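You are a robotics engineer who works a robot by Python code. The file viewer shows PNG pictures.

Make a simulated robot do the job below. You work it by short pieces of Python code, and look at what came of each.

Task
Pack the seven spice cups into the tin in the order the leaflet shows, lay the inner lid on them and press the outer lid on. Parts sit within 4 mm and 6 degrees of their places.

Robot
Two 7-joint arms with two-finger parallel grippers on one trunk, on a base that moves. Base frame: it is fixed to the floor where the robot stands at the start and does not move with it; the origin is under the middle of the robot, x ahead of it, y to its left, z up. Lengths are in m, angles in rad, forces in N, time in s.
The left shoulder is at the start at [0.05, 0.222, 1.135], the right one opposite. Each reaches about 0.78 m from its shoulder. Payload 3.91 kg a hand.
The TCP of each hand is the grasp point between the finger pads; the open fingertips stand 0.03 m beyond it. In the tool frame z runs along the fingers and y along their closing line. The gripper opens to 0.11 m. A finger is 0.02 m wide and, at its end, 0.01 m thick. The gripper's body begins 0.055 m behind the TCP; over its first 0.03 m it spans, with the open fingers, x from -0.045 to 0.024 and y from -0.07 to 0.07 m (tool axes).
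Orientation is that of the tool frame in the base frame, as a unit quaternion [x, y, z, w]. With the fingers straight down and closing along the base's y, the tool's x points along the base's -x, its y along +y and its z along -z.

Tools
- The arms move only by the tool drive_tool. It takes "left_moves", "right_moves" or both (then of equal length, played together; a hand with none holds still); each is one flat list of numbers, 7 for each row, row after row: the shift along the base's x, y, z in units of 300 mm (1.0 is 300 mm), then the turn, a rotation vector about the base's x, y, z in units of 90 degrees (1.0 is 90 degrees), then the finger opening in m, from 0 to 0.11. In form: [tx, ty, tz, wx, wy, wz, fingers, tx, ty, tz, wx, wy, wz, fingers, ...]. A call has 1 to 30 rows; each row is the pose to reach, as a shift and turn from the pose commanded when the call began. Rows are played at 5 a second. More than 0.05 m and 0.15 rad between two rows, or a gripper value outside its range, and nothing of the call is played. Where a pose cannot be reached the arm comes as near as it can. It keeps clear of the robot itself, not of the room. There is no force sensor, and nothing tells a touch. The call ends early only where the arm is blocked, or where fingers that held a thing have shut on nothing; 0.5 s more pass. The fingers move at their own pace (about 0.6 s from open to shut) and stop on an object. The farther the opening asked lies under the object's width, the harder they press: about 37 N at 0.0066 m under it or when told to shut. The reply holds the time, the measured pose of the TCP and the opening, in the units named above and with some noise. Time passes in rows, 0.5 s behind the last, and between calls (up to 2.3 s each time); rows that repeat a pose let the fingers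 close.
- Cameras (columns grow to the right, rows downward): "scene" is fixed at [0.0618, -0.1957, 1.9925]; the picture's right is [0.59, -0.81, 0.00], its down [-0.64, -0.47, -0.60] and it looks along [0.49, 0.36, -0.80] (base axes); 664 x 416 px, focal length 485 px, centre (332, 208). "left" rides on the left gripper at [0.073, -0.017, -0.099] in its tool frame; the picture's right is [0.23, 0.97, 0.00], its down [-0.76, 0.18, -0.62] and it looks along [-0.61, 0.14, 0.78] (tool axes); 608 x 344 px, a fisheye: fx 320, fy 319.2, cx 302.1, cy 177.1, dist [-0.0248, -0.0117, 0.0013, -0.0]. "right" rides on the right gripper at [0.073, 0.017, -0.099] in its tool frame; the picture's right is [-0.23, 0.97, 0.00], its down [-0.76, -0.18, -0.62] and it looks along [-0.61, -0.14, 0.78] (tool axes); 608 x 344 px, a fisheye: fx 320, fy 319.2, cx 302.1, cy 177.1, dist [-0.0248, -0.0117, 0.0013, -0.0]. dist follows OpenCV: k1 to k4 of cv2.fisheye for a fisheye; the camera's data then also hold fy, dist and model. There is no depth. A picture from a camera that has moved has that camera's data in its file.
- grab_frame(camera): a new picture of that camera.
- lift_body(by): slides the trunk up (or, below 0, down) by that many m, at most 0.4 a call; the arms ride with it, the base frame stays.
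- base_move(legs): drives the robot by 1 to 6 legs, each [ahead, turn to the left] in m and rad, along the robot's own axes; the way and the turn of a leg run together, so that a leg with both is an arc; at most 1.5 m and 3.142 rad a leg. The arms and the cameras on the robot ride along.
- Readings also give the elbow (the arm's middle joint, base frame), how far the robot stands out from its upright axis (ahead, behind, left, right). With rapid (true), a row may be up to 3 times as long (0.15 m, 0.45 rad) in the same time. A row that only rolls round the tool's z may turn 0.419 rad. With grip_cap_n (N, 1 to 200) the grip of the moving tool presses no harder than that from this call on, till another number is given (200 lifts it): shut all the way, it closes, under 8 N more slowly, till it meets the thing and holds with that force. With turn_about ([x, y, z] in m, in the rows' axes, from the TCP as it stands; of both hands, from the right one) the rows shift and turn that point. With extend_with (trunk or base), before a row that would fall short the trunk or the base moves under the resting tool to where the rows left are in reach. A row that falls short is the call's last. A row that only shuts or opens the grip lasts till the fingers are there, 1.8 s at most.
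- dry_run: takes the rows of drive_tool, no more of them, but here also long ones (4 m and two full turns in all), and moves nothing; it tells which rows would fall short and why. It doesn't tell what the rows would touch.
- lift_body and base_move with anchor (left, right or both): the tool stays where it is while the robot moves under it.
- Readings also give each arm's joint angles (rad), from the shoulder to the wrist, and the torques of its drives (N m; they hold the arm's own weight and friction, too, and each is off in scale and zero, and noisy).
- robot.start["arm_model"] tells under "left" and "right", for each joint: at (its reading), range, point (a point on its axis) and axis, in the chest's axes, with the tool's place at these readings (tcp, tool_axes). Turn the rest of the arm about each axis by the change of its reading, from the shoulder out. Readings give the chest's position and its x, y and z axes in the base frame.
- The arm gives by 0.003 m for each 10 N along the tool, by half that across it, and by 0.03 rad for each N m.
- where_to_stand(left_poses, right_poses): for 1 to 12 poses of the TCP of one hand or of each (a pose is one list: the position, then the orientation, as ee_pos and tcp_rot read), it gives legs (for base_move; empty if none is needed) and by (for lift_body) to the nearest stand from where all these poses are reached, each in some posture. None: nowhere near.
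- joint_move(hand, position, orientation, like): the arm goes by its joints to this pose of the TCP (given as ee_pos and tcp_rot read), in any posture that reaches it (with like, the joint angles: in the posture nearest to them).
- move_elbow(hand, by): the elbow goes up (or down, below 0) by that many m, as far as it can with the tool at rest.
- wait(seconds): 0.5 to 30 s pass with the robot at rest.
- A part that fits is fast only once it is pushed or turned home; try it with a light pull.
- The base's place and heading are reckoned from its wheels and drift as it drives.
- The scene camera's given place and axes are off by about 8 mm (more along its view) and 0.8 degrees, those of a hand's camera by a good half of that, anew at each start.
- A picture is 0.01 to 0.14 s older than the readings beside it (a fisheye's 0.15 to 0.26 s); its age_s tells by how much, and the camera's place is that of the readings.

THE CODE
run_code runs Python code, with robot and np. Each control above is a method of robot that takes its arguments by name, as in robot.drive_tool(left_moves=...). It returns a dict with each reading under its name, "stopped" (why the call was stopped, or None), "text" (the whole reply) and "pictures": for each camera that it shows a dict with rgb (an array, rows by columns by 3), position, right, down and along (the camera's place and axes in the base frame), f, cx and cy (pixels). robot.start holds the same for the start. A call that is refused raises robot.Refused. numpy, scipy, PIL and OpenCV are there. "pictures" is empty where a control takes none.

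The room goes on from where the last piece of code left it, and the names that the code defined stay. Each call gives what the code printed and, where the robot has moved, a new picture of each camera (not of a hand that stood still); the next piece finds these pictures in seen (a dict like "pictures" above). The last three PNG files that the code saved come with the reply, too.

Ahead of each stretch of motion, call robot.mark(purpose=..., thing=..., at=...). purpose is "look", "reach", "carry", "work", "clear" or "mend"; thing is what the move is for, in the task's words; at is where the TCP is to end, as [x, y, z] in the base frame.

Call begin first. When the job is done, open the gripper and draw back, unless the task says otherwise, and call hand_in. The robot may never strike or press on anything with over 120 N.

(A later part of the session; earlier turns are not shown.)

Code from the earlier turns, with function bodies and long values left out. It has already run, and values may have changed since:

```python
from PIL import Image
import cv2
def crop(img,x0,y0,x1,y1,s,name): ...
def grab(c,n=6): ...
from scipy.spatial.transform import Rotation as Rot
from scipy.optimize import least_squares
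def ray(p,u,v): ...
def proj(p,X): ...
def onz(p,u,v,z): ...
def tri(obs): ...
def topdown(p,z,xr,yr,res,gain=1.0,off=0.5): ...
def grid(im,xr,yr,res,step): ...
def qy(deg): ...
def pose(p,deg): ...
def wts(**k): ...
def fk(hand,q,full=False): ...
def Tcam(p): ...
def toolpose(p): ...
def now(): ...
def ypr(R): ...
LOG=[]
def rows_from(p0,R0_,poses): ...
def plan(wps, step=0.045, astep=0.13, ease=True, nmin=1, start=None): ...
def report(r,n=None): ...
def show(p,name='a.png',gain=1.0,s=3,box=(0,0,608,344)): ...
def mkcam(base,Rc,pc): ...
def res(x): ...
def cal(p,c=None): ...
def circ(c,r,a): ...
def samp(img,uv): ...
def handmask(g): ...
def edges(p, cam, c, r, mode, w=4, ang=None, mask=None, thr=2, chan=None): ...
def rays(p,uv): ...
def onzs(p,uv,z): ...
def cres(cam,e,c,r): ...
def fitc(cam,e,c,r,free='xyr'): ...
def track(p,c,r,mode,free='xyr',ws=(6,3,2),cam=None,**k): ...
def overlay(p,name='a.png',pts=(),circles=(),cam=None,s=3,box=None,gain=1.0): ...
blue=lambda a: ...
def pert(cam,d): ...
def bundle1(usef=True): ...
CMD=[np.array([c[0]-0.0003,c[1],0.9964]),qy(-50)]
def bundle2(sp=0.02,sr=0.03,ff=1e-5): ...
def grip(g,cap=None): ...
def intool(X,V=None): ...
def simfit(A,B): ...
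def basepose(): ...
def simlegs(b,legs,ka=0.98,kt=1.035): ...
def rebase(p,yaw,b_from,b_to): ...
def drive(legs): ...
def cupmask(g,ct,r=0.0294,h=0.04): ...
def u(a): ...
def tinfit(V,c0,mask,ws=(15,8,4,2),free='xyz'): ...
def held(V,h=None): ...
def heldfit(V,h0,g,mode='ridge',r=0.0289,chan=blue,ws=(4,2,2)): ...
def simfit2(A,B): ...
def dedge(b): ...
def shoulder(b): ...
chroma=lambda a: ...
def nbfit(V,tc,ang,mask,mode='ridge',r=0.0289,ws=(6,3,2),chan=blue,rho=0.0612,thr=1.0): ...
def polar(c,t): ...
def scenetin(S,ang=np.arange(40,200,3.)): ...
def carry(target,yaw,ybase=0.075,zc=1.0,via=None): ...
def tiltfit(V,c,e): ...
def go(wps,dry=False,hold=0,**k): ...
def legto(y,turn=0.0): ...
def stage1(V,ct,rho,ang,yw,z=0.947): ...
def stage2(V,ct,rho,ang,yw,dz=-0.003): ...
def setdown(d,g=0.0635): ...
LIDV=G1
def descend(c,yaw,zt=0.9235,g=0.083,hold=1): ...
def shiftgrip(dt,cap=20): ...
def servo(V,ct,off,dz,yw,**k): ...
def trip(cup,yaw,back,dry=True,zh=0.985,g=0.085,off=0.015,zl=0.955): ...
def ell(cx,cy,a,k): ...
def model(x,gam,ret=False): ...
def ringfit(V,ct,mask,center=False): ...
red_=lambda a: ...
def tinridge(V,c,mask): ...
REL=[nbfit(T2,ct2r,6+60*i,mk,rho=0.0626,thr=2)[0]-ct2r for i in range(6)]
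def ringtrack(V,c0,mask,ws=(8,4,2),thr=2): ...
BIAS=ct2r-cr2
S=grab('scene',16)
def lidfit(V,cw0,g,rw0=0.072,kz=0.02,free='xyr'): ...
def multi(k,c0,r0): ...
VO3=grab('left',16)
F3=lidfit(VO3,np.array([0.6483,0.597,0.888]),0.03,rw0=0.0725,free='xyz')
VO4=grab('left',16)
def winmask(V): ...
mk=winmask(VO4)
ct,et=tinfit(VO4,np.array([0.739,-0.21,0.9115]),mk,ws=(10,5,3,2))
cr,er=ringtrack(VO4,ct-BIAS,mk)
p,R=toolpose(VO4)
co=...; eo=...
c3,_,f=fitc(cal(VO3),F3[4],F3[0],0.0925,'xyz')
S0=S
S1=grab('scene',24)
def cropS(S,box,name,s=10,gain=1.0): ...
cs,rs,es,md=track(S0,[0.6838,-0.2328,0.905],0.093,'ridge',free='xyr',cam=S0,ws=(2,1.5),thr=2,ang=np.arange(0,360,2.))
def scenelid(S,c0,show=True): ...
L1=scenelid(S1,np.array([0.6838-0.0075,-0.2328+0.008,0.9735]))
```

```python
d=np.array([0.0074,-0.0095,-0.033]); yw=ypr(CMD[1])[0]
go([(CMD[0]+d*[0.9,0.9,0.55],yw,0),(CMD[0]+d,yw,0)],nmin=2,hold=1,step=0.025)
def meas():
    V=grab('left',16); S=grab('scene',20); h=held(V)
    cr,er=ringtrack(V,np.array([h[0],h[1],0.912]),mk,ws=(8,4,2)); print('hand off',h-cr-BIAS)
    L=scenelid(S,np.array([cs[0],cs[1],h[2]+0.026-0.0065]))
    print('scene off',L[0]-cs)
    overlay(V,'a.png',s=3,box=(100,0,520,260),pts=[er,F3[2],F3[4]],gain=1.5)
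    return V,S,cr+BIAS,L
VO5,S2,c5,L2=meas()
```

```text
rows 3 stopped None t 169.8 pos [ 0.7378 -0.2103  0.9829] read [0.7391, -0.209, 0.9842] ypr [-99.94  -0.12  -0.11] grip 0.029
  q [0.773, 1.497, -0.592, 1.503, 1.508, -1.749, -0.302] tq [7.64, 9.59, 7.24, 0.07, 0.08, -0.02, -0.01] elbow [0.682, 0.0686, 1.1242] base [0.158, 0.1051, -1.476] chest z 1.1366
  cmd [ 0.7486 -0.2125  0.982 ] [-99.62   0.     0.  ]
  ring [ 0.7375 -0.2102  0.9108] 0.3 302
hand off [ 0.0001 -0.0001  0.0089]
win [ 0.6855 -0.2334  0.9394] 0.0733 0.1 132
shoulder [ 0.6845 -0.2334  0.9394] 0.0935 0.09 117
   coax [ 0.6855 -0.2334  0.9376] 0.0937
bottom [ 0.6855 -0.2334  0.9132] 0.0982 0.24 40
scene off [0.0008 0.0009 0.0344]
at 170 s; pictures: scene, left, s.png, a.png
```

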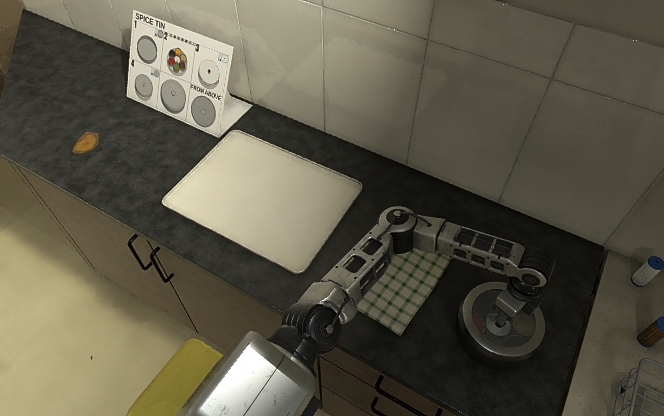

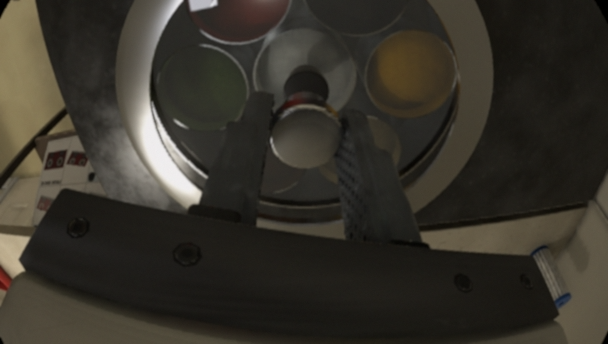

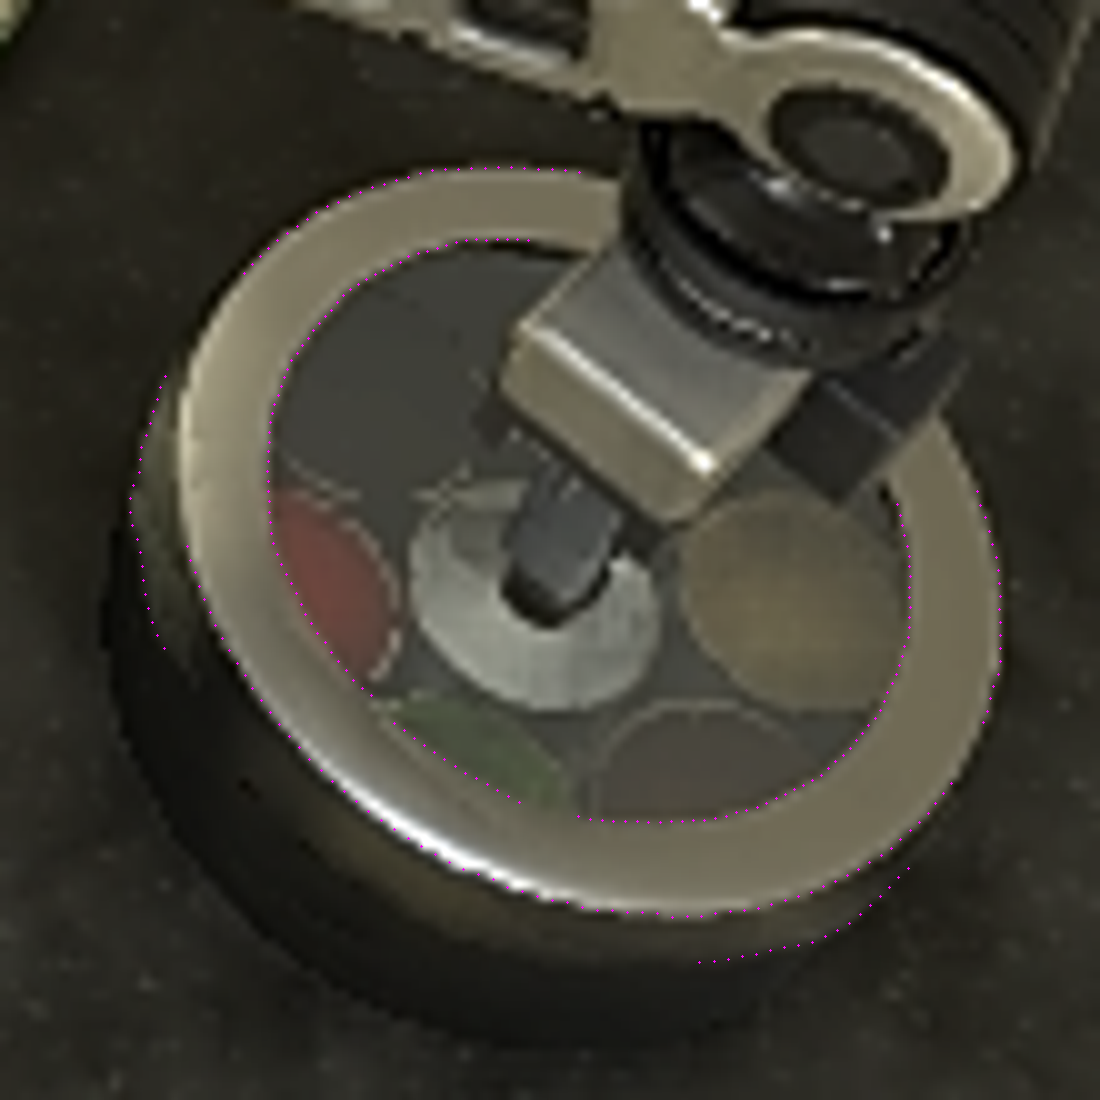

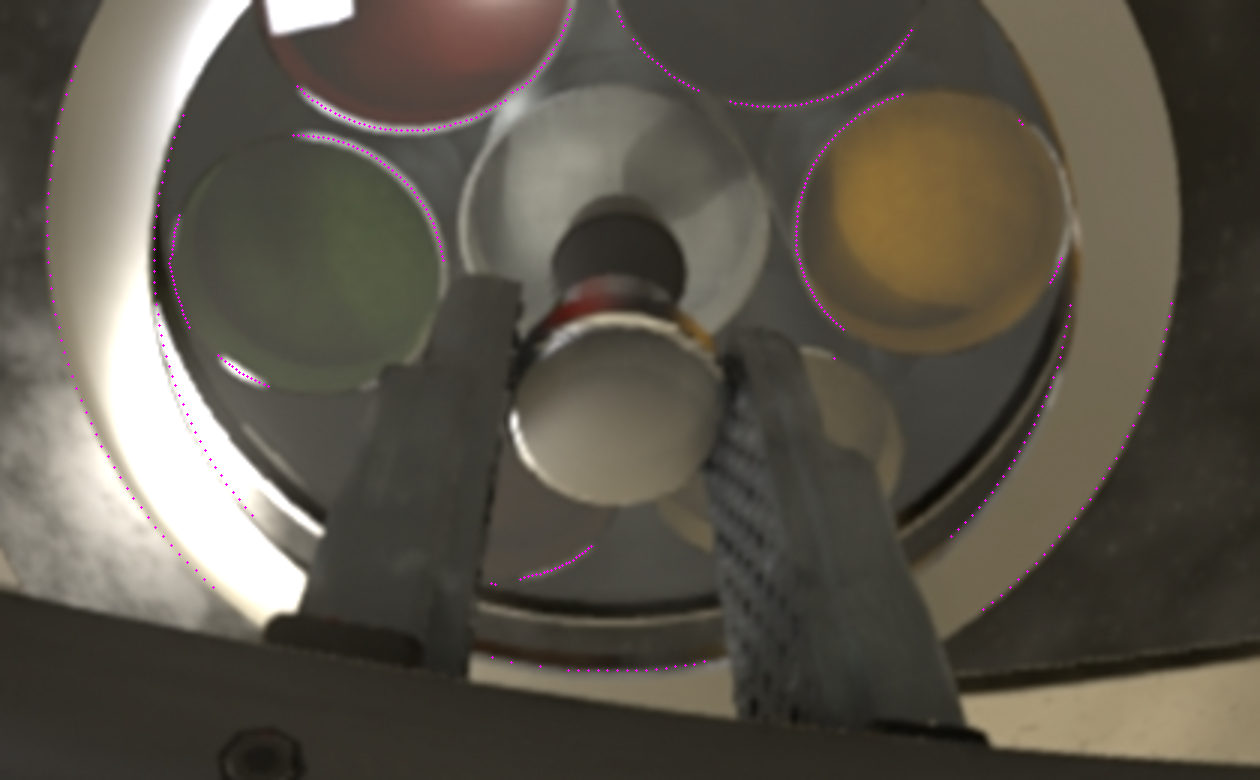

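```python
AM=robot.start['arm_model']['left']; print(type(AM), AM if not isinstance(AM,dict) else {k:(v if k!='joints' else v[:1]) for k,v in AM.items()}); print([k for k in LOG[-1].keys()])
R0=LOG[-1]
robot.mark(purpose='work',thing='outer lid',at=[0.738,-0.211,0.962])
d=np.array([-0.0002,-0.0004,-0.018])
go([(CMD[0]+d*[1,1,0.6],yw,0),(CMD[0]+d,yw,0)],nmin=3,hold=1,step=0.008)
VO6,S3,c6,L3=meas()
```

```text
<class 'dict'> {'at': [0.54943, 2.26683, -0.50388, 1.81602, 2.17032, -1.57481, -0.11414], 'range': [[-1.15192, 2.96706], [-0.40143, 2.56563], [-2.56563, 2.56563], [0.03491, 2.51327], [-2.86234, 2.86234], [-2.00713, 2.00713], [-3.00197, 3.00197]], 'point': [[0.05, 0.1578, 0.0], [0.05, 0.2222, 0.0], [0.0201, 0.2908, 0.0488], [-0.0308, 0.4568, 0.1656], [0.0588, 0.4837, 0.1773], [0.2533, 0.5061, 0.1781], [0.2534, 0.5061, 0.1231]], 'axis': [[0.0, -1.0, 0.0], [0.8528, 0.0, 0.5222], [0.3349, -0.7674, -0.5468], [-0.0609, 0.5615, -0.8252], [-0.9935, -0.1141, -0.0044], [0.1141, -0.9935, -0.0006], [-0.0003, -0.0006, 1.0]], 'slides': [False, False, False, False, False, False, False], 'tcp': [0.2534, 0.5062, -0.0119], 'tool_axes': [[-1.0, -0.0003, -0.0003], [-0.0003, 1.0, 0.0006], [0.0003, 0.0006, -1.0]]}
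['stopped', 'text', 'time', 'left_ee_pos', 'left_tcp_rot', 'left_grip_width', 'left_joint angles', 'left_joint torques', 'left_elbow', 'right_ee_pos', 'right_tcp_rot', 'right_grip_width', 'right_joint angles', 'right_joint torques', 'right_elbow', "left joints allow a turn about the tool's z of", 'trunk travel left (down, up)', 'robot x, y, heading', 'stands out', 'chest position', 'chest axes', 'pictures']
rows 5 stopped None t 170.9 pos [ 0.7393 -0.2087  0.9661] read [0.7381, -0.2103, 0.9664] ypr [-99.77  -0.2   -0.08] grip 0.029
  q [0.733, 1.508, -0.614, 1.51, 1.518, -1.684, -0.298] tq [6.34, 8.93, 6.39, 0.07, 0.26, -0.36, -0.04] elbow [0.685, 0.0699, 1.1257] base [0.158, 0.1051, -1.476] chest z 1.1367
  cmd [ 0.7484 -0.2129  0.964 ] [-99.62   0.     0.  ]
  ring [ 0.739  -0.2084  0.9104] 0.43 256
hand off [ 0.0002 -0.0004 -0.0076]
win [ 0.6849 -0.2338  0.9226] 0.0733 0.1 138
shoulder [ 0.6839 -0.2337  0.9226] 0.0936 0.1 117
   coax [ 0.6849 -0.2338  0.921 ] 0.0937
bottom [ 0.6849 -0.2338  0.8981] 0.0984 0.15 27
scene off [0.0002 0.0005 0.0176]
at 171 s; pictures: scene, left, s.png, a.png
```

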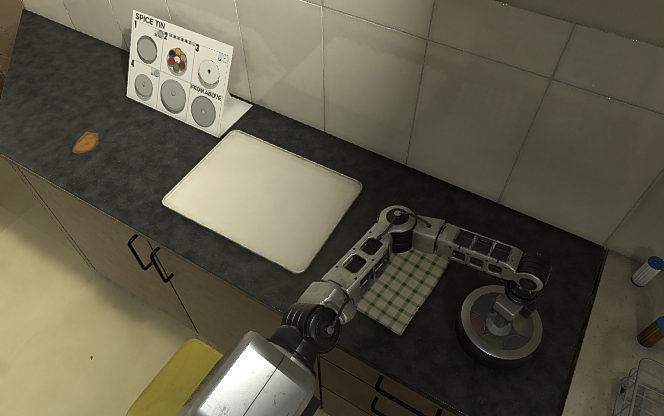

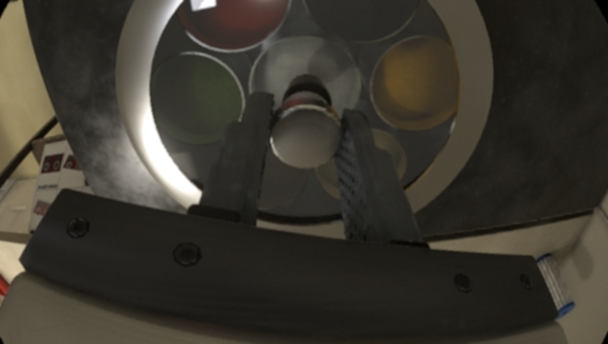

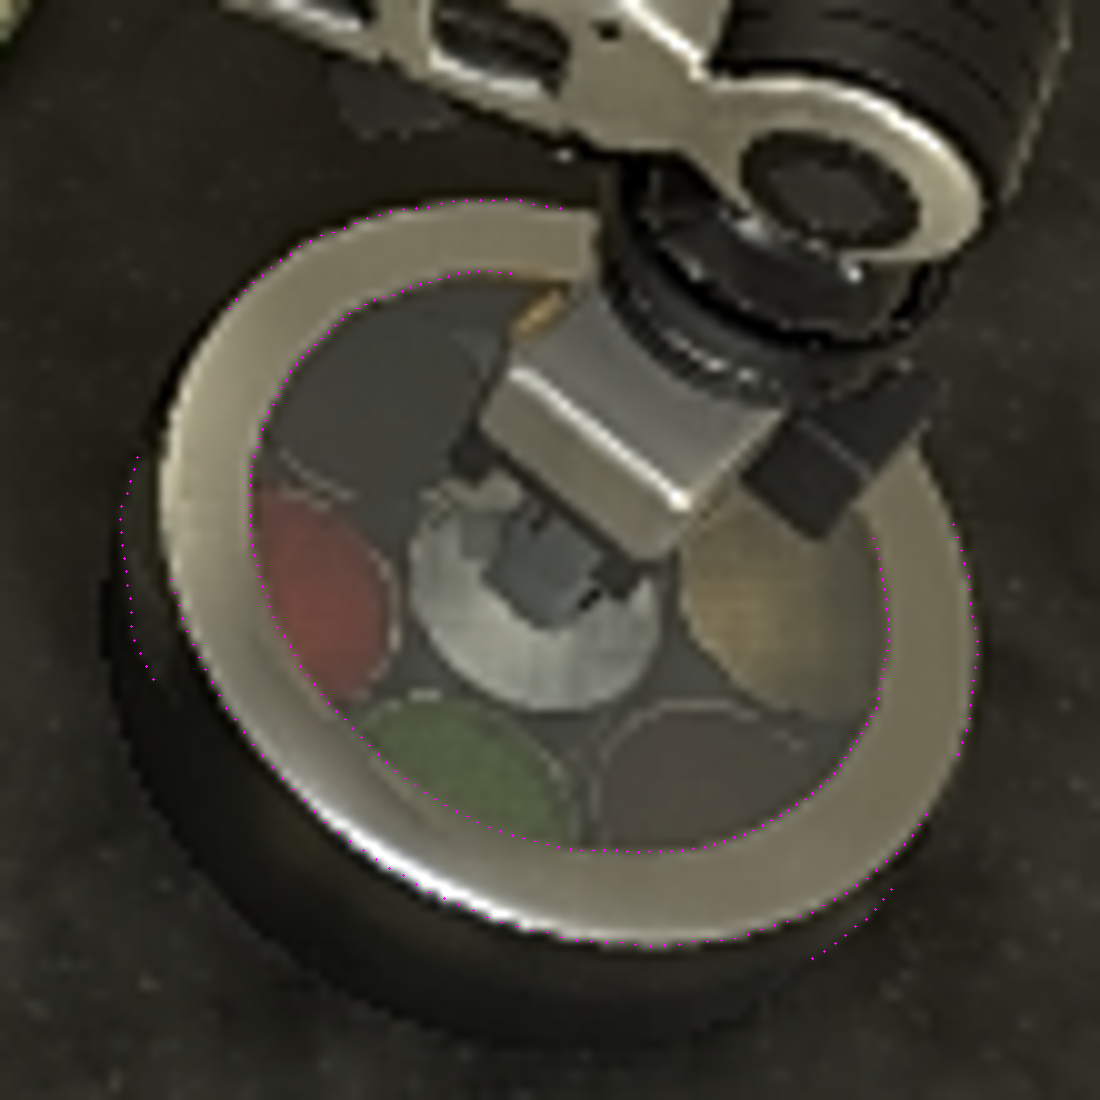

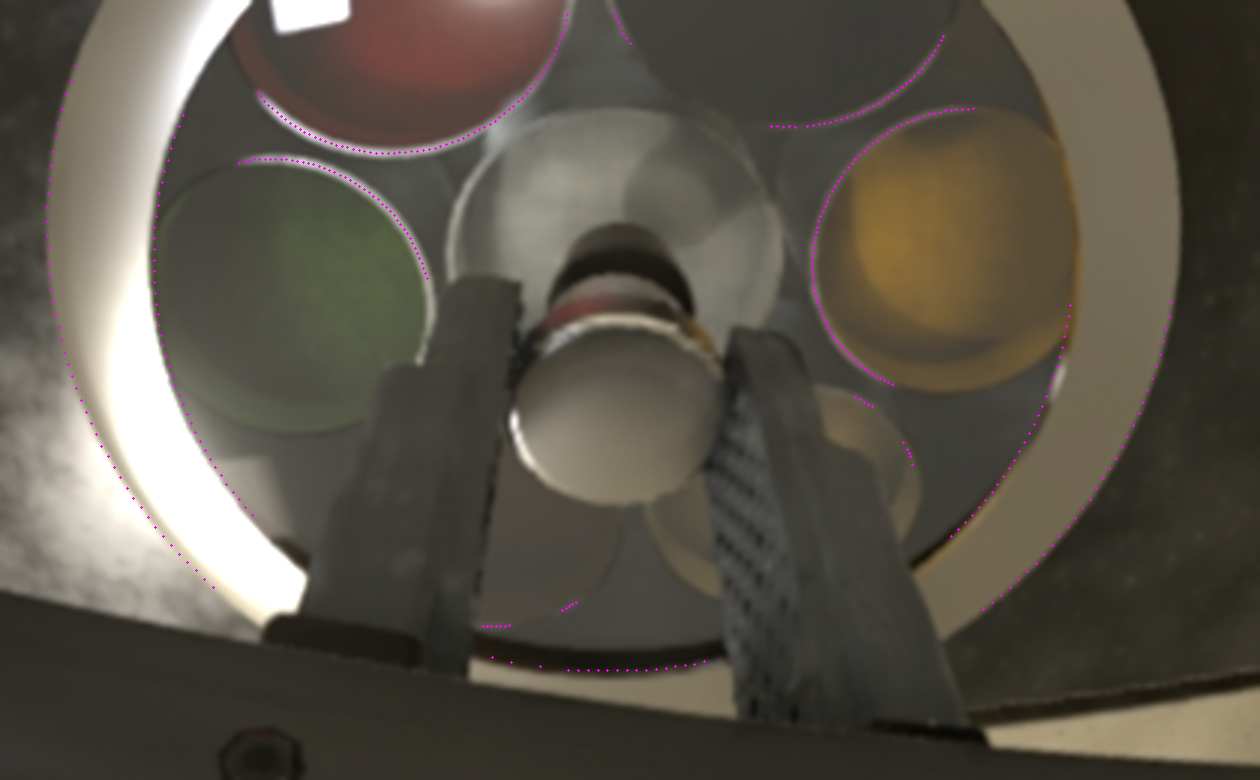

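```python
def jac(r):
    q=np.array(r['left_joint angles'])-np.array(AM['at']); P=np.array(AM['point']); A=np.array(AM['axis']); T=np.array(AM['tcp'])
    for i in range(7):
        Rr=Rot.from_rotvec(A[i]*q[i]); T=P[i]+Rr.apply(T-P[i])
        if i<6: P[i+1:]=P[i]+Rr.apply(P[i+1:]-P[i]); A[i+1:]=Rr.apply(A[i+1:])
    return np.cross(A,T-P)
def force(r,r0=R0):
    J=jac(r); dt=np.array(r['left_joint torques'])-np.array(r0['left_joint torques'])
    F=np.linalg.lstsq(J,dt,rcond=None)[0]; print('force by hand (chest axes)',F.round(1),'res',(dt-J@F).round(2)); return F
force(LOG[-1])
r=go([(CMD[0]+[0,0,-0.012],yw,0)],nmin=3,hold=1,step=0.004); force(r)
VO7,S4,c7,L4=meas()
def inhand(V):
    p,R=toolpose(V)
    co,ro,eo,md=track(V,p+R.apply([0.0005,0,0.036]),0.0925,'abs',free='xyz',ws=(8,3,2),mask=handmask(0.03),ang=np.arange(0,360,1.5)); print('lid in hand',intool(co,V),round(md,2),len(eo),co); return co
for V,c in ((VO6,c6),(VO7,c7)): print('top above rim',inhand(V)-c)
```

```text
force by hand (chest axes) [-1.4 -0.7 -2.8] res [-0.17 -0.05  0.22 -0.09  0.05 -0.07 -0.03]
rows 5 stopped None t 172.0 pos [ 0.738  -0.2097  0.9653] read [0.7379, -0.2116, 0.9649] ypr [-99.91  -0.62   0.26] grip 0.029
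  q [0.723, 1.511, -0.616, 1.51, 1.518, -1.665, -0.3] tq [0.84, 4.05, 0.29, 0.98, 0.73, -0.12, 0.08] elbow [0.6808, 0.0725, 1.1255] base [0.158, 0.1052, -1.474] chest z 1.1362
  cmd [ 0.7484 -0.2129  0.952 ] [-99.62   0.     0.  ]
force by hand (chest axes) [ -2.2  -3.7 -20.4] res [ 0.11  0.24 -0.32  0.33 -0.05  0.37  0.09]
  ring [ 0.7376 -0.2093  0.9116] 0.3 266
hand off [ 0.0005 -0.0011 -0.0096]
win [ 0.6851 -0.2339  0.9218] 0.0733 0.1 137
shoulder [ 0.6841 -0.2339  0.9218] 0.0936 0.1 117
   coax [ 0.6851 -0.2339  0.92  ] 0.0937
bottom [ 0.6851 -0.2339  0.8976] 0.0984 0.1 27
scene off [0.0004 0.0004 0.0168]
lid in hand [ 0.0009 -0.0002  0.0367] 0.09 93 [ 0.7392 -0.2079  0.9294]
top above rim [0.0001 0.0004 0.0187]
lid in hand [ 0.001  -0.0003  0.0366] 0.1 94 [ 0.7379 -0.2091  0.9286]
top above rim [0.0003 0.0001 0.0168]
at 172 s; pictures: scene, s.png, a.png
```

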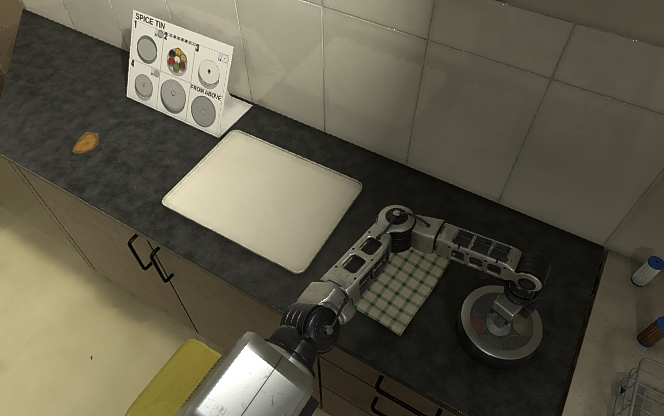

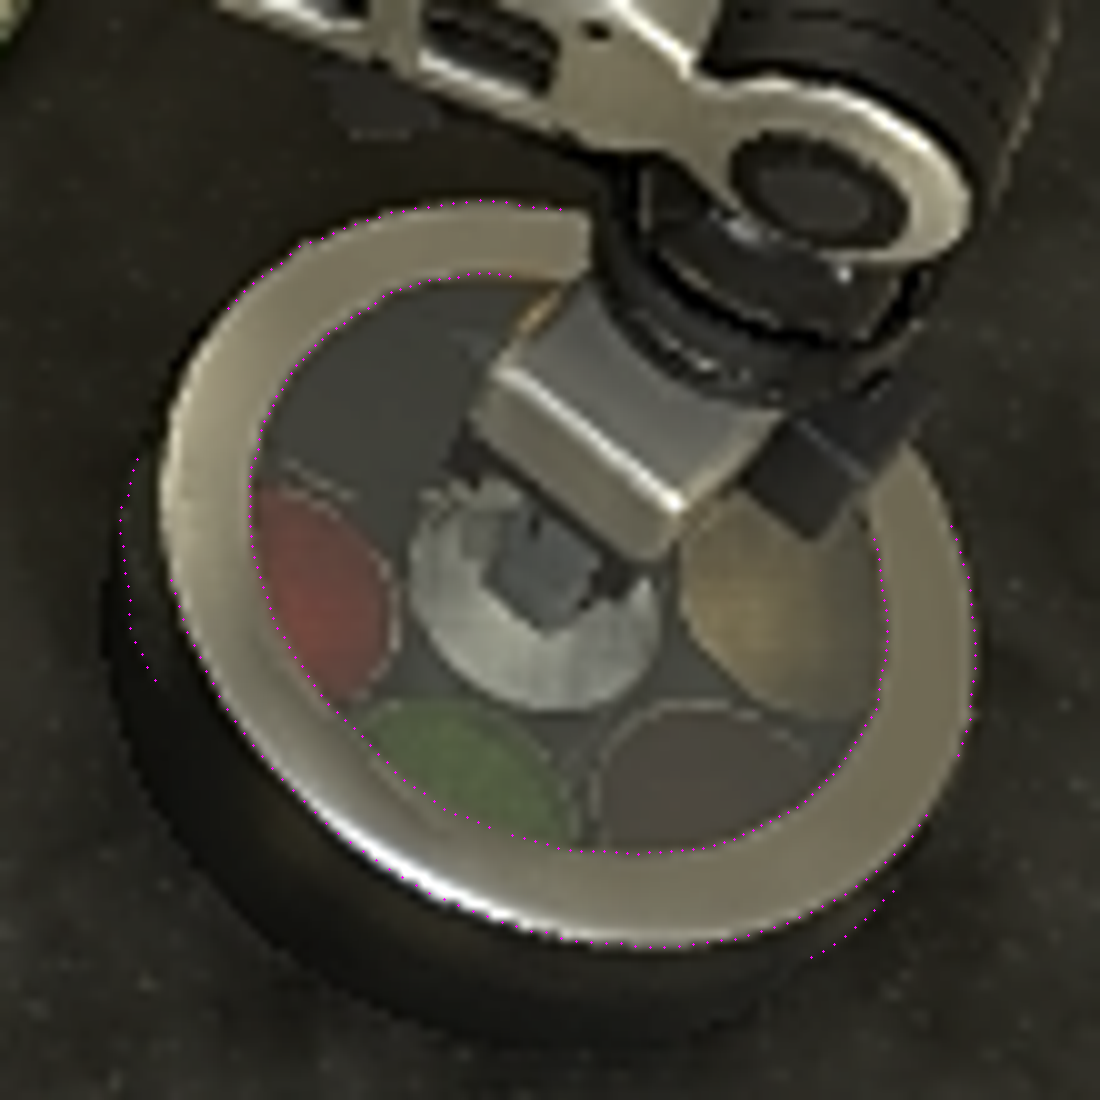

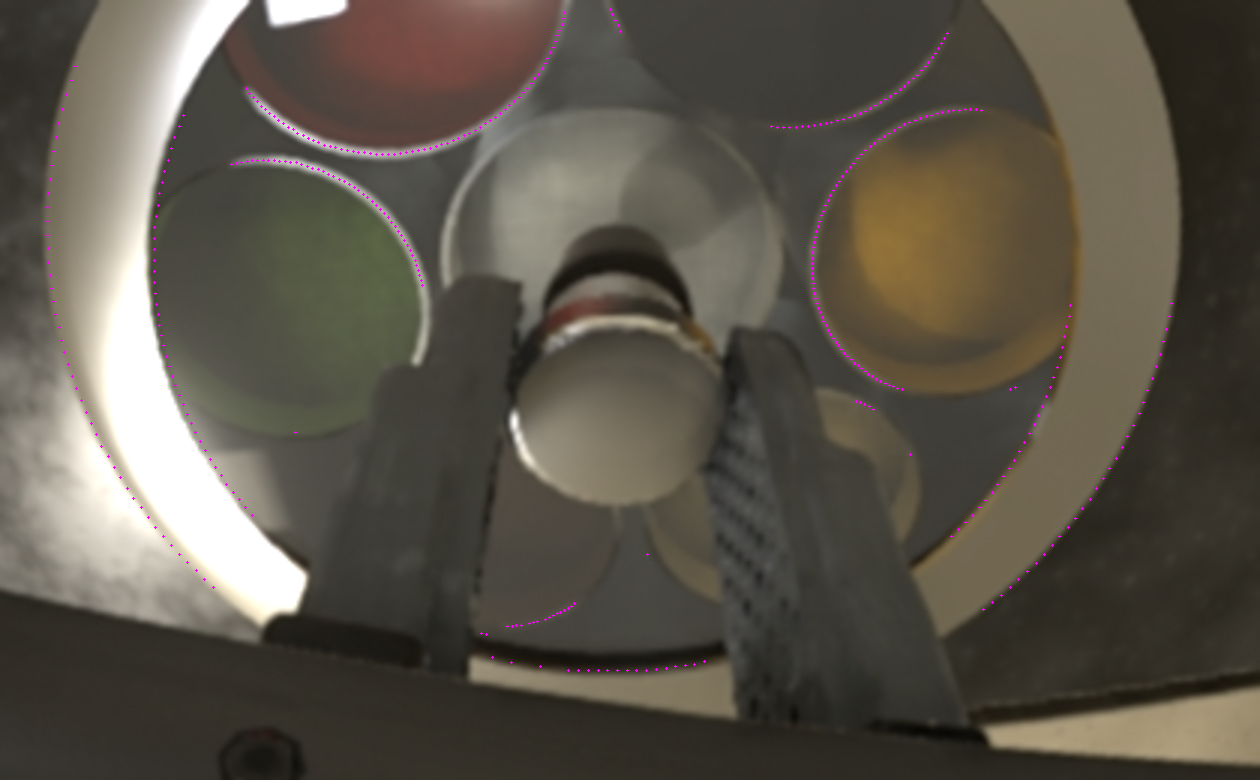

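```python
r=go([(CMD[0]+[0.0015,-0.001,-0.014],yw,0)],nmin=3,hold=1,step=0.005); force(r)
VO8,S5,c8,L5=meas()
print('top above rim',inhand(VO8)-c8)
```

```text
rows 5 stopped None t 173.1 pos [ 0.7385 -0.2097  0.9619] read [0.7383, -0.2104, 0.9608] ypr [-99.71  -1.11   0.33] grip 0.029
  q [0.707, 1.517, -0.623, 1.504, 1.529, -1.637, -0.305] tq [-5.0, 1.73, -4.96, -0.37, -0.11, 0.06, -0.05] elbow [0.6835, 0.0734, 1.1267] base [0.158, 0.1051, -1.476] chest z 1.1355
  cmd [ 0.7499 -0.2139  0.938 ] [-99.62   0.     0.  ]
force by hand (chest axes) [ -2.9   1.1 -37.4] res [-0.17  0.44 -0.22  0.52  0.06  0.73 -0.04]
  ring [ 0.738  -0.2093  0.9127] 0.38 268
hand off [ 0.0006 -0.0016 -0.0141]
win [ 0.6871 -0.2341  0.9185] 0.0735 0.1 138
shoulder [ 0.686  -0.234   0.9185] 0.0938 0.1 117
   coax [ 0.6871 -0.2341  0.9167] 0.094
bottom [ 0.6871 -0.2341  0.8943] 0.0987 0.14 26
scene off [0.0024 0.0002 0.0135]
lid in hand [0.0002 0.0019 0.035 ] 0.21 84 [ 0.7405 -0.2105  0.927 ]
top above rim [ 0.0024 -0.0013  0.014 ]
at 173 s; pictures: scene, left, s.png, a.png
```

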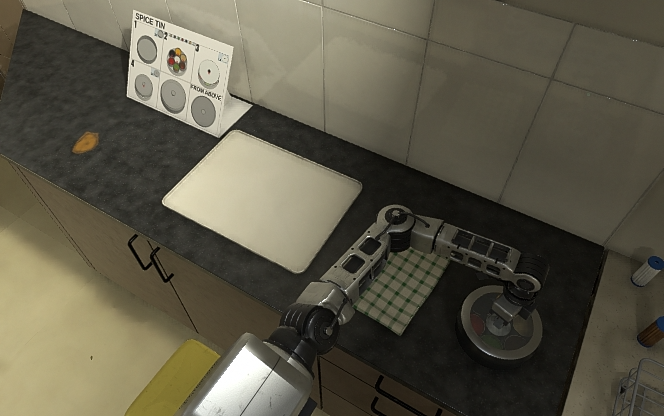

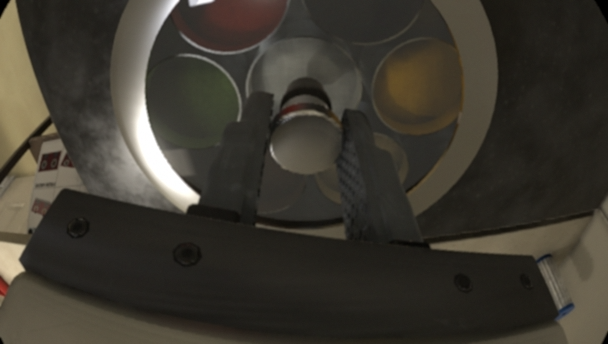

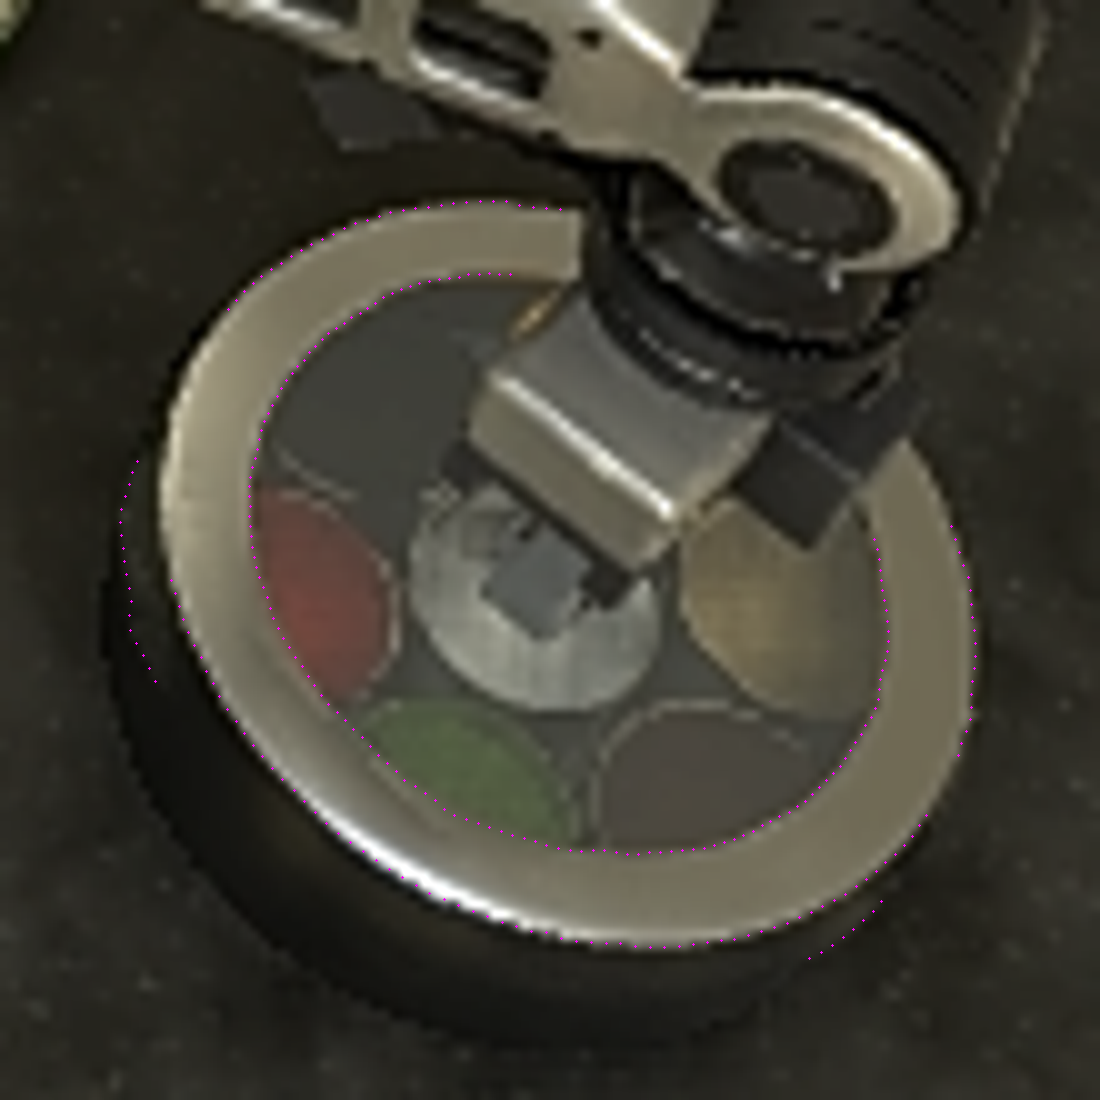

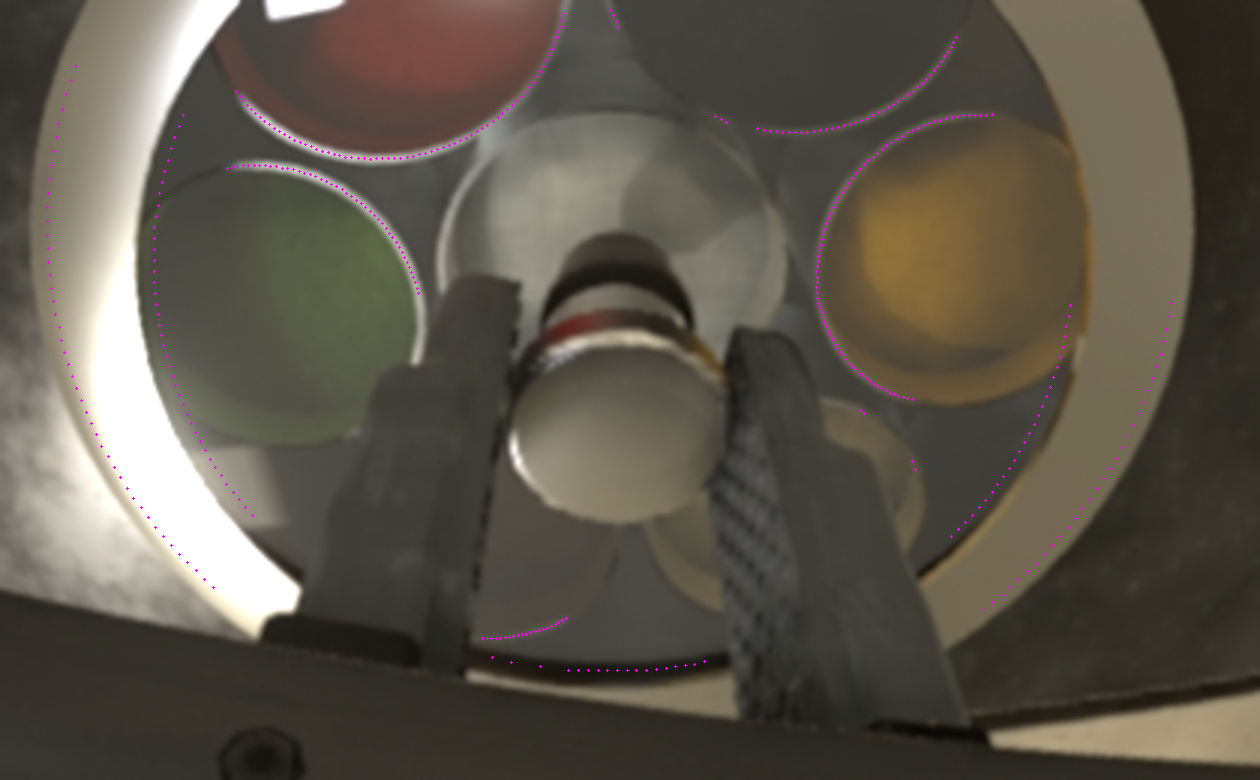

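```python
robot.mark(purpose='work',thing='outer lid',at=[0.738,-0.210,0.966])
P0=np.array([0.7484,-0.2129,0.0])
r=go([(P0+[0,0,0.958],yw,0),(P0+[0,0,0.968],yw,0)],nmin=3,hold=1,step=0.01); force(r)
VO9,S6,c9,L6=meas()
print('top above rim',inhand(VO9)-c9)
```

```text
rows 5 stopped None t 174.3 pos [ 0.7375 -0.2094  0.969 ] read [0.7368, -0.2079, 0.9682] ypr [-100.05   -0.12    0.03] grip 0.029
  q [0.728, 1.518, -0.607, 1.52, 1.527, -1.686, -0.297] tq [7.54, 10.85, 7.46, 0.21, 0.42, -0.52, 0.0] elbow [0.6835, 0.0734, 1.1267] base [0.158, 0.1051, -1.476] chest z 1.1344
  cmd [ 0.7484 -0.2129  0.968 ] [-99.62   0.     0.  ]
force by hand (chest axes) [-3.9 -0.8  2.3] res [-0.2   0.13  0.1   0.02  0.21  0.23  0.01]
  ring [ 0.7381 -0.2097  0.9125] 0.18 248
hand off [-0.0006  0.0002 -0.0068]
win [ 0.6865 -0.2326  0.9255] 0.0734 0.1 136
shoulder [ 0.6854 -0.2325  0.9255] 0.0937 0.1 117
   coax [ 0.6865 -0.2326  0.9236] 0.0939
bottom [ 0.6865 -0.2326  0.9014] 0.099 0.24 26
scene off [0.0018 0.0017 0.0205]
lid in hand [0.0002 0.0017 0.0349] 0.2 83 [ 0.7392 -0.2096  0.934 ]
top above rim [0.001  0.     0.0213]
at 174 s; pictures: scene, right, left, s.png, a.png
```

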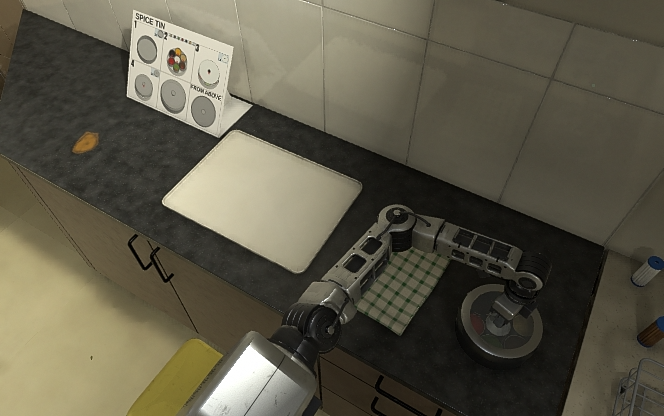

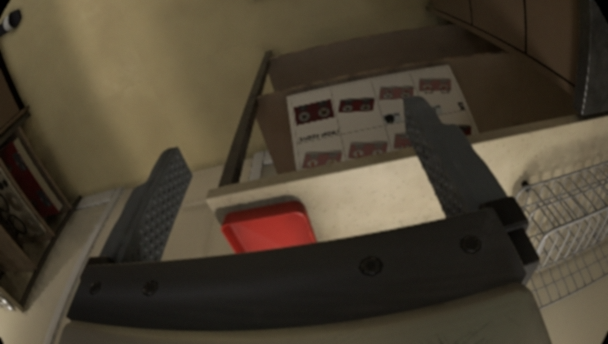

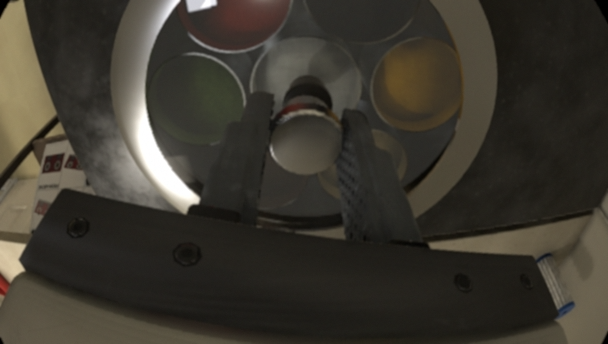

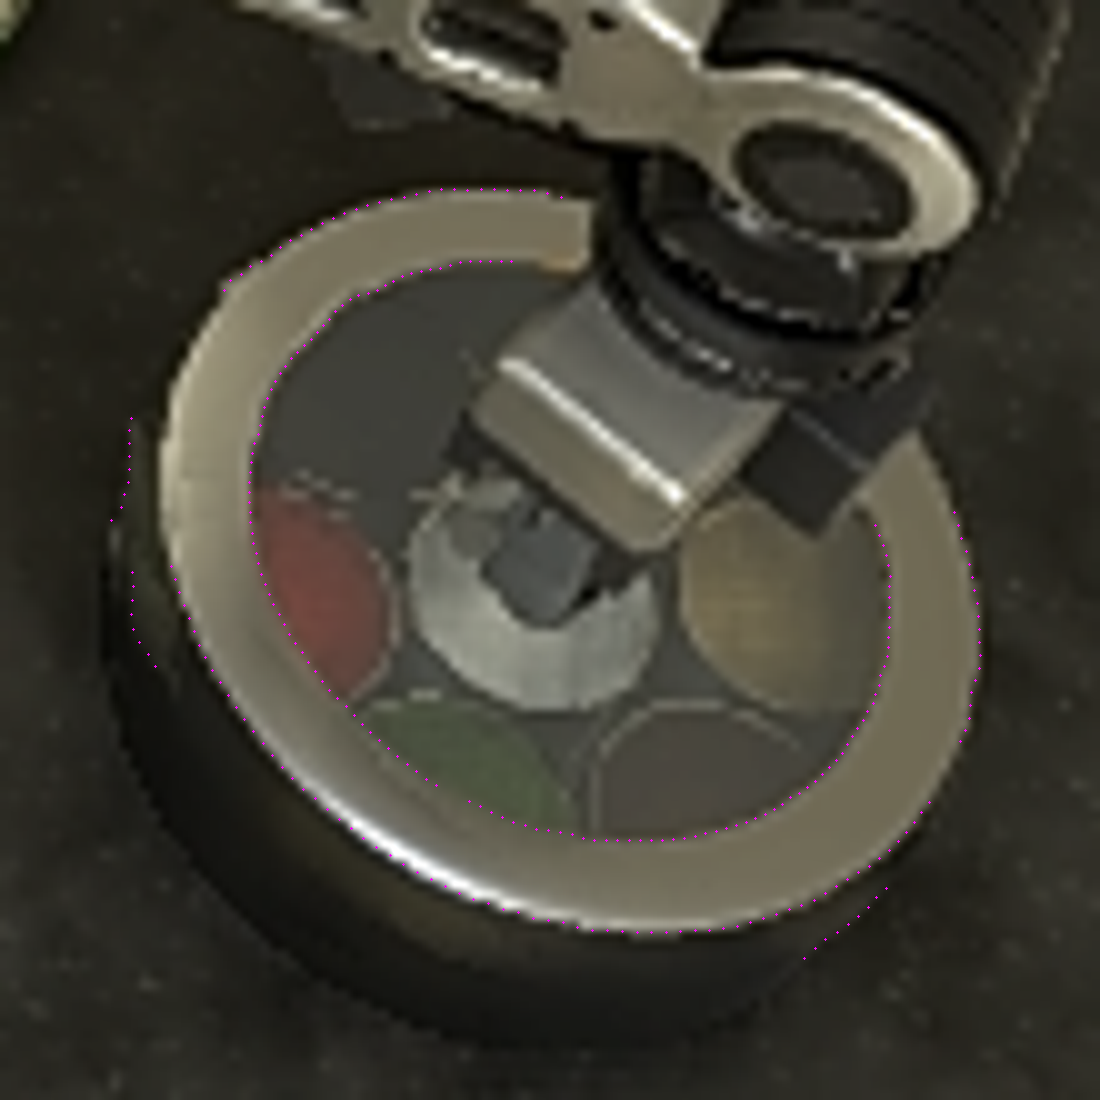

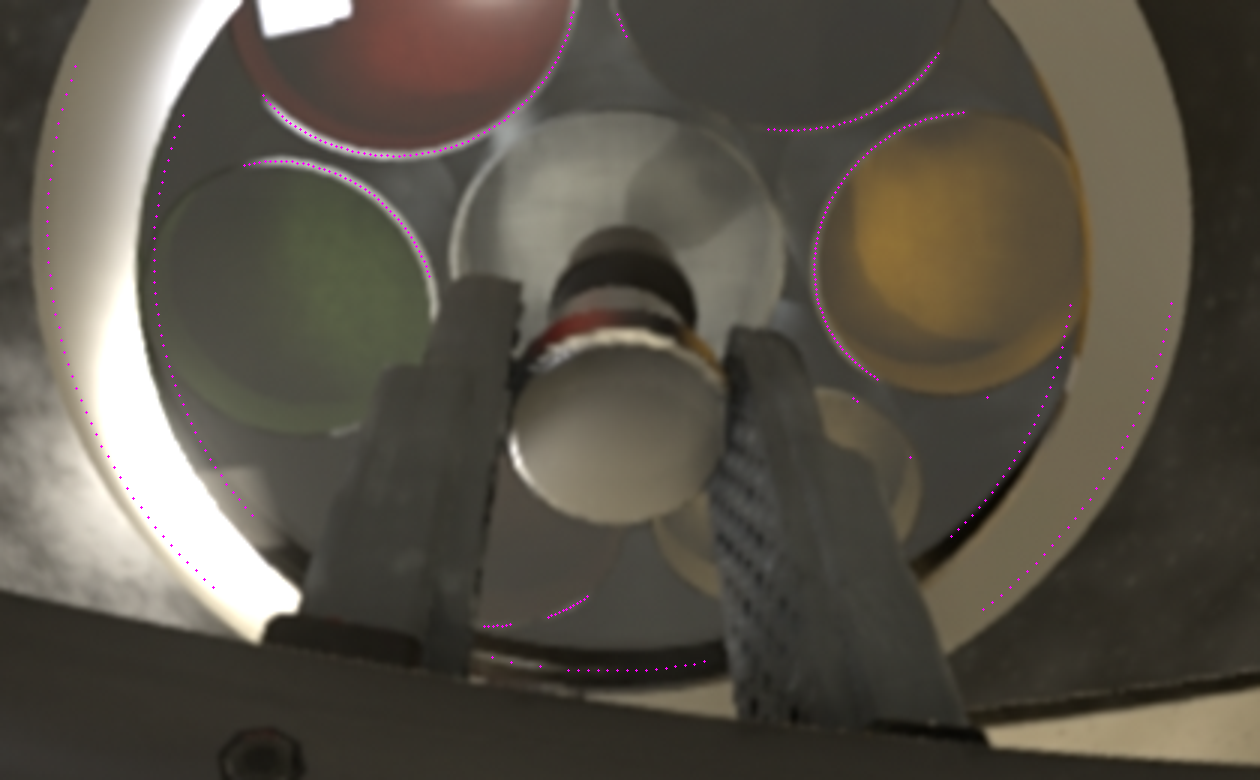

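```python
pics={k:v for k,v in globals().items() if isinstance(v,dict) and 'rgb' in v and 'position' in v}
for k,v in pics.items():
    if v['rgb'].shape[0]==344:
        P=np.array(v['position'])
        try:
            uv=proj(cal(v),np.array([[0.63,0.59,0.875]]))[0]
        except Exception as e: uv=None
        if P[1]>0.2: print(k,P.round(3),None if uv is None else uv.round(0))
# has the tin moved? compare cup region between scene pictures
def shift(A,B,box):
    a=A['rgb'][box[1]:box[3],box[0]:box[2]].astype(np.float32); b=B['rgb'][box[1]:box[3],box[0]:box[2]].astype(np.float32)
    w=np.eye(2,3,dtype=np.float32); cc,w=cv2.findTransformECC(a.mean(2),b.mean(2),w,cv2.MOTION_TRANSLATION,(3,100,1e-6),None,1); return round(cc,3),w[:,2]
for n,Sx in (('S4',S4),('S5',S5),('S6',S6)): print(n,'cups',shift(S3,Sx,(488,331,520,343)),'lid L',shift(S3,Sx,(458,283,495,310)),'lid R',shift(S3,Sx,(520,338,548,362)))
```

```text
L0 [0.18  0.489 1.222] [304. 257.]
VA [0.681 0.524 1.157] [ 288. -130.]
VB [0.718 0.547 1.097] [ 272. -166.]
VC [0.733 0.545 1.035] [ 246. -214.]
VC2 [0.733 0.545 1.035] [ 246. -215.]
VD [0.725 0.545 1.015] [ 251. -224.]
VE [0.725 0.545 1.015] [ 251. -224.]
B1 [0.776 0.588 1.108] [485. -94.]
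B2 [0.799 0.634 1.021] [ 549. -157.]
B3 [0.799 0.634 1.021] [ 550. -157.]
G1 [0.807 0.493 1.081] [  63. -118.]
cam [0.645 0.662 1.019] [268.  97.]
G2 [0.811 0.47  1.003] [  -2. -139.]
LIDV [0.823 0.689 1.084] [ 96. 130.]
G3 [0.813 0.471 0.999] [  -8. -136.]
VO0 [0.633 0.678 1.096] [294.  73.]
VO1 [0.645 0.669 1.05 ] [272.  86.]
VO2 [0.645 0.672 1.026] [268. 109.]
VO3 [0.644 0.671 1.025] [269. 109.]
S4 cups (0.985, array([0.0132, 0.022 ], dtype=float32)) lid L (0.982, array([-0.0565,  0.1741], dtype=float32)) lid R (0.996, array([-0.0019,  0.1085], dtype=float32))
S5 cups (0.982, array([0.0533, 0.0116], dtype=float32)) lid L (0.976, array([-0.051 ,  0.2228], dtype=float32)) lid R (0.997, array([-0.0274,  0.089 ], dtype=float32))
S6 cups (0.963, array([-0.226 ,  0.0475], dtype=float32)) lid L (0.974, array([-0.2818, -1.1855], dtype=float32)) lid R (0.991, array([-0.0515, -1.0078], dtype=float32))
at 174 s; pictures: none, as the robot has not moved
```

```python
overlay(LIDV,'a.png',s=5,box=(0,30,230,230))
def fit5(V,c0):
    cam=cal(V); p,R=toolpose(V); m=handmask(0.03)
    co,ro,eo,md=track(V,c0,0.0935,'abs',free='xyz',ws=(10,6,4),mask=m,ang=np.arange(0,360,1.))
    eo=edges(V,cam,co,0.0935,'abs',3,ang=np.arange(0,360,1.),mask=m,thr=3)
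    ew=edges(V,cam,co,0.0732,'abs',3,ang=np.arange(0,360,1.),mask=m,thr=3)
    a=np.radians(np.arange(0,360,0.25))
    from scipy.spatial import cKDTree
    def res(x):
        Rr=Rot.from_rotvec([x[3],x[4],0]); out=[]
        for e,r_ in ((eo,0.0935),(ew,x[5])):
            uv=proj(cam,x[:3]+Rr.apply(np.c_[r_*np.cos(a),r_*np.sin(a),0*a])); d,i=cKDTree(uv).query(e); t=uv[(i+1)%len(a)]-uv[i-1]; t/=np.linalg.norm(t,axis=1)[:,None]
            out.append((e-uv[i])[:,0]*t[:,1]-(e-uv[i])[:,1]*t[:,0])
        return np.concatenate(out)
    s=least_squares(res,list(co)+[0,0,0.0732],x_scale=0.001,loss='cauchy',f_scale=0.3,diff_step=None)
    print(s.x[:3],'intool',intool(s.x[:3],V),'tilt deg',np.degrees(s.x[3:5]).round(2),'rw',s.x[5].round(4),np.median(abs(s.fun)).round(2),len(s.fun)); return s.x,eo,ew
for n,V in (('pick',VO3),('4',VO4),('5',VO5),('6',VO6),('7',VO7),('8',VO8),('9',VO9)):
    p,R=toolpose(V); print(n,end=' '); x,eo,ew=fit5(V,p+R.apply([0,0,0.038 if n not in '89' else 0.0345]))
overlay(VO9,'b.png',s=3,box=(100,0,520,260),pts=[eo,ew],gain=1.5)
```

```text
pick [0.6479 0.5961 0.8883] intool [0.0002 0.0002 0.0385] tilt deg [-0.17  0.35] rw 0.0734 0.12 334
4 [ 0.7308 -0.2001  0.9793] intool [-0.0011  0.0005  0.0379] tilt deg [0.82 0.39] rw 0.0744 0.23 296
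5 [ 0.7377 -0.2096  0.9447] intool [ 0.0008 -0.0001  0.0382] tilt deg [-0.36  0.15] rw 0.0735 0.18 317
6 [ 0.7396 -0.2097  0.9282] intool [-0.0009  0.0005  0.0379] tilt deg [0.86 0.36] rw 0.0743 0.17 305
7 [ 0.7384 -0.2109  0.9275] intool [-0.0007  0.0004  0.0378] tilt deg [0.74 0.4 ] rw 0.0743 0.17 318
8 [ 0.7389 -0.2111  0.9284] intool [-0.0007  0.0004  0.0336] tilt deg [0.92 0.42] rw 0.0743 0.16 299
9 [ 0.7377 -0.2104  0.9355] intool [-0.0009  0.0004  0.0335] tilt deg [0.98 0.56] rw 0.0743 0.17 291
at 174 s; pictures: a.png, b.png
```

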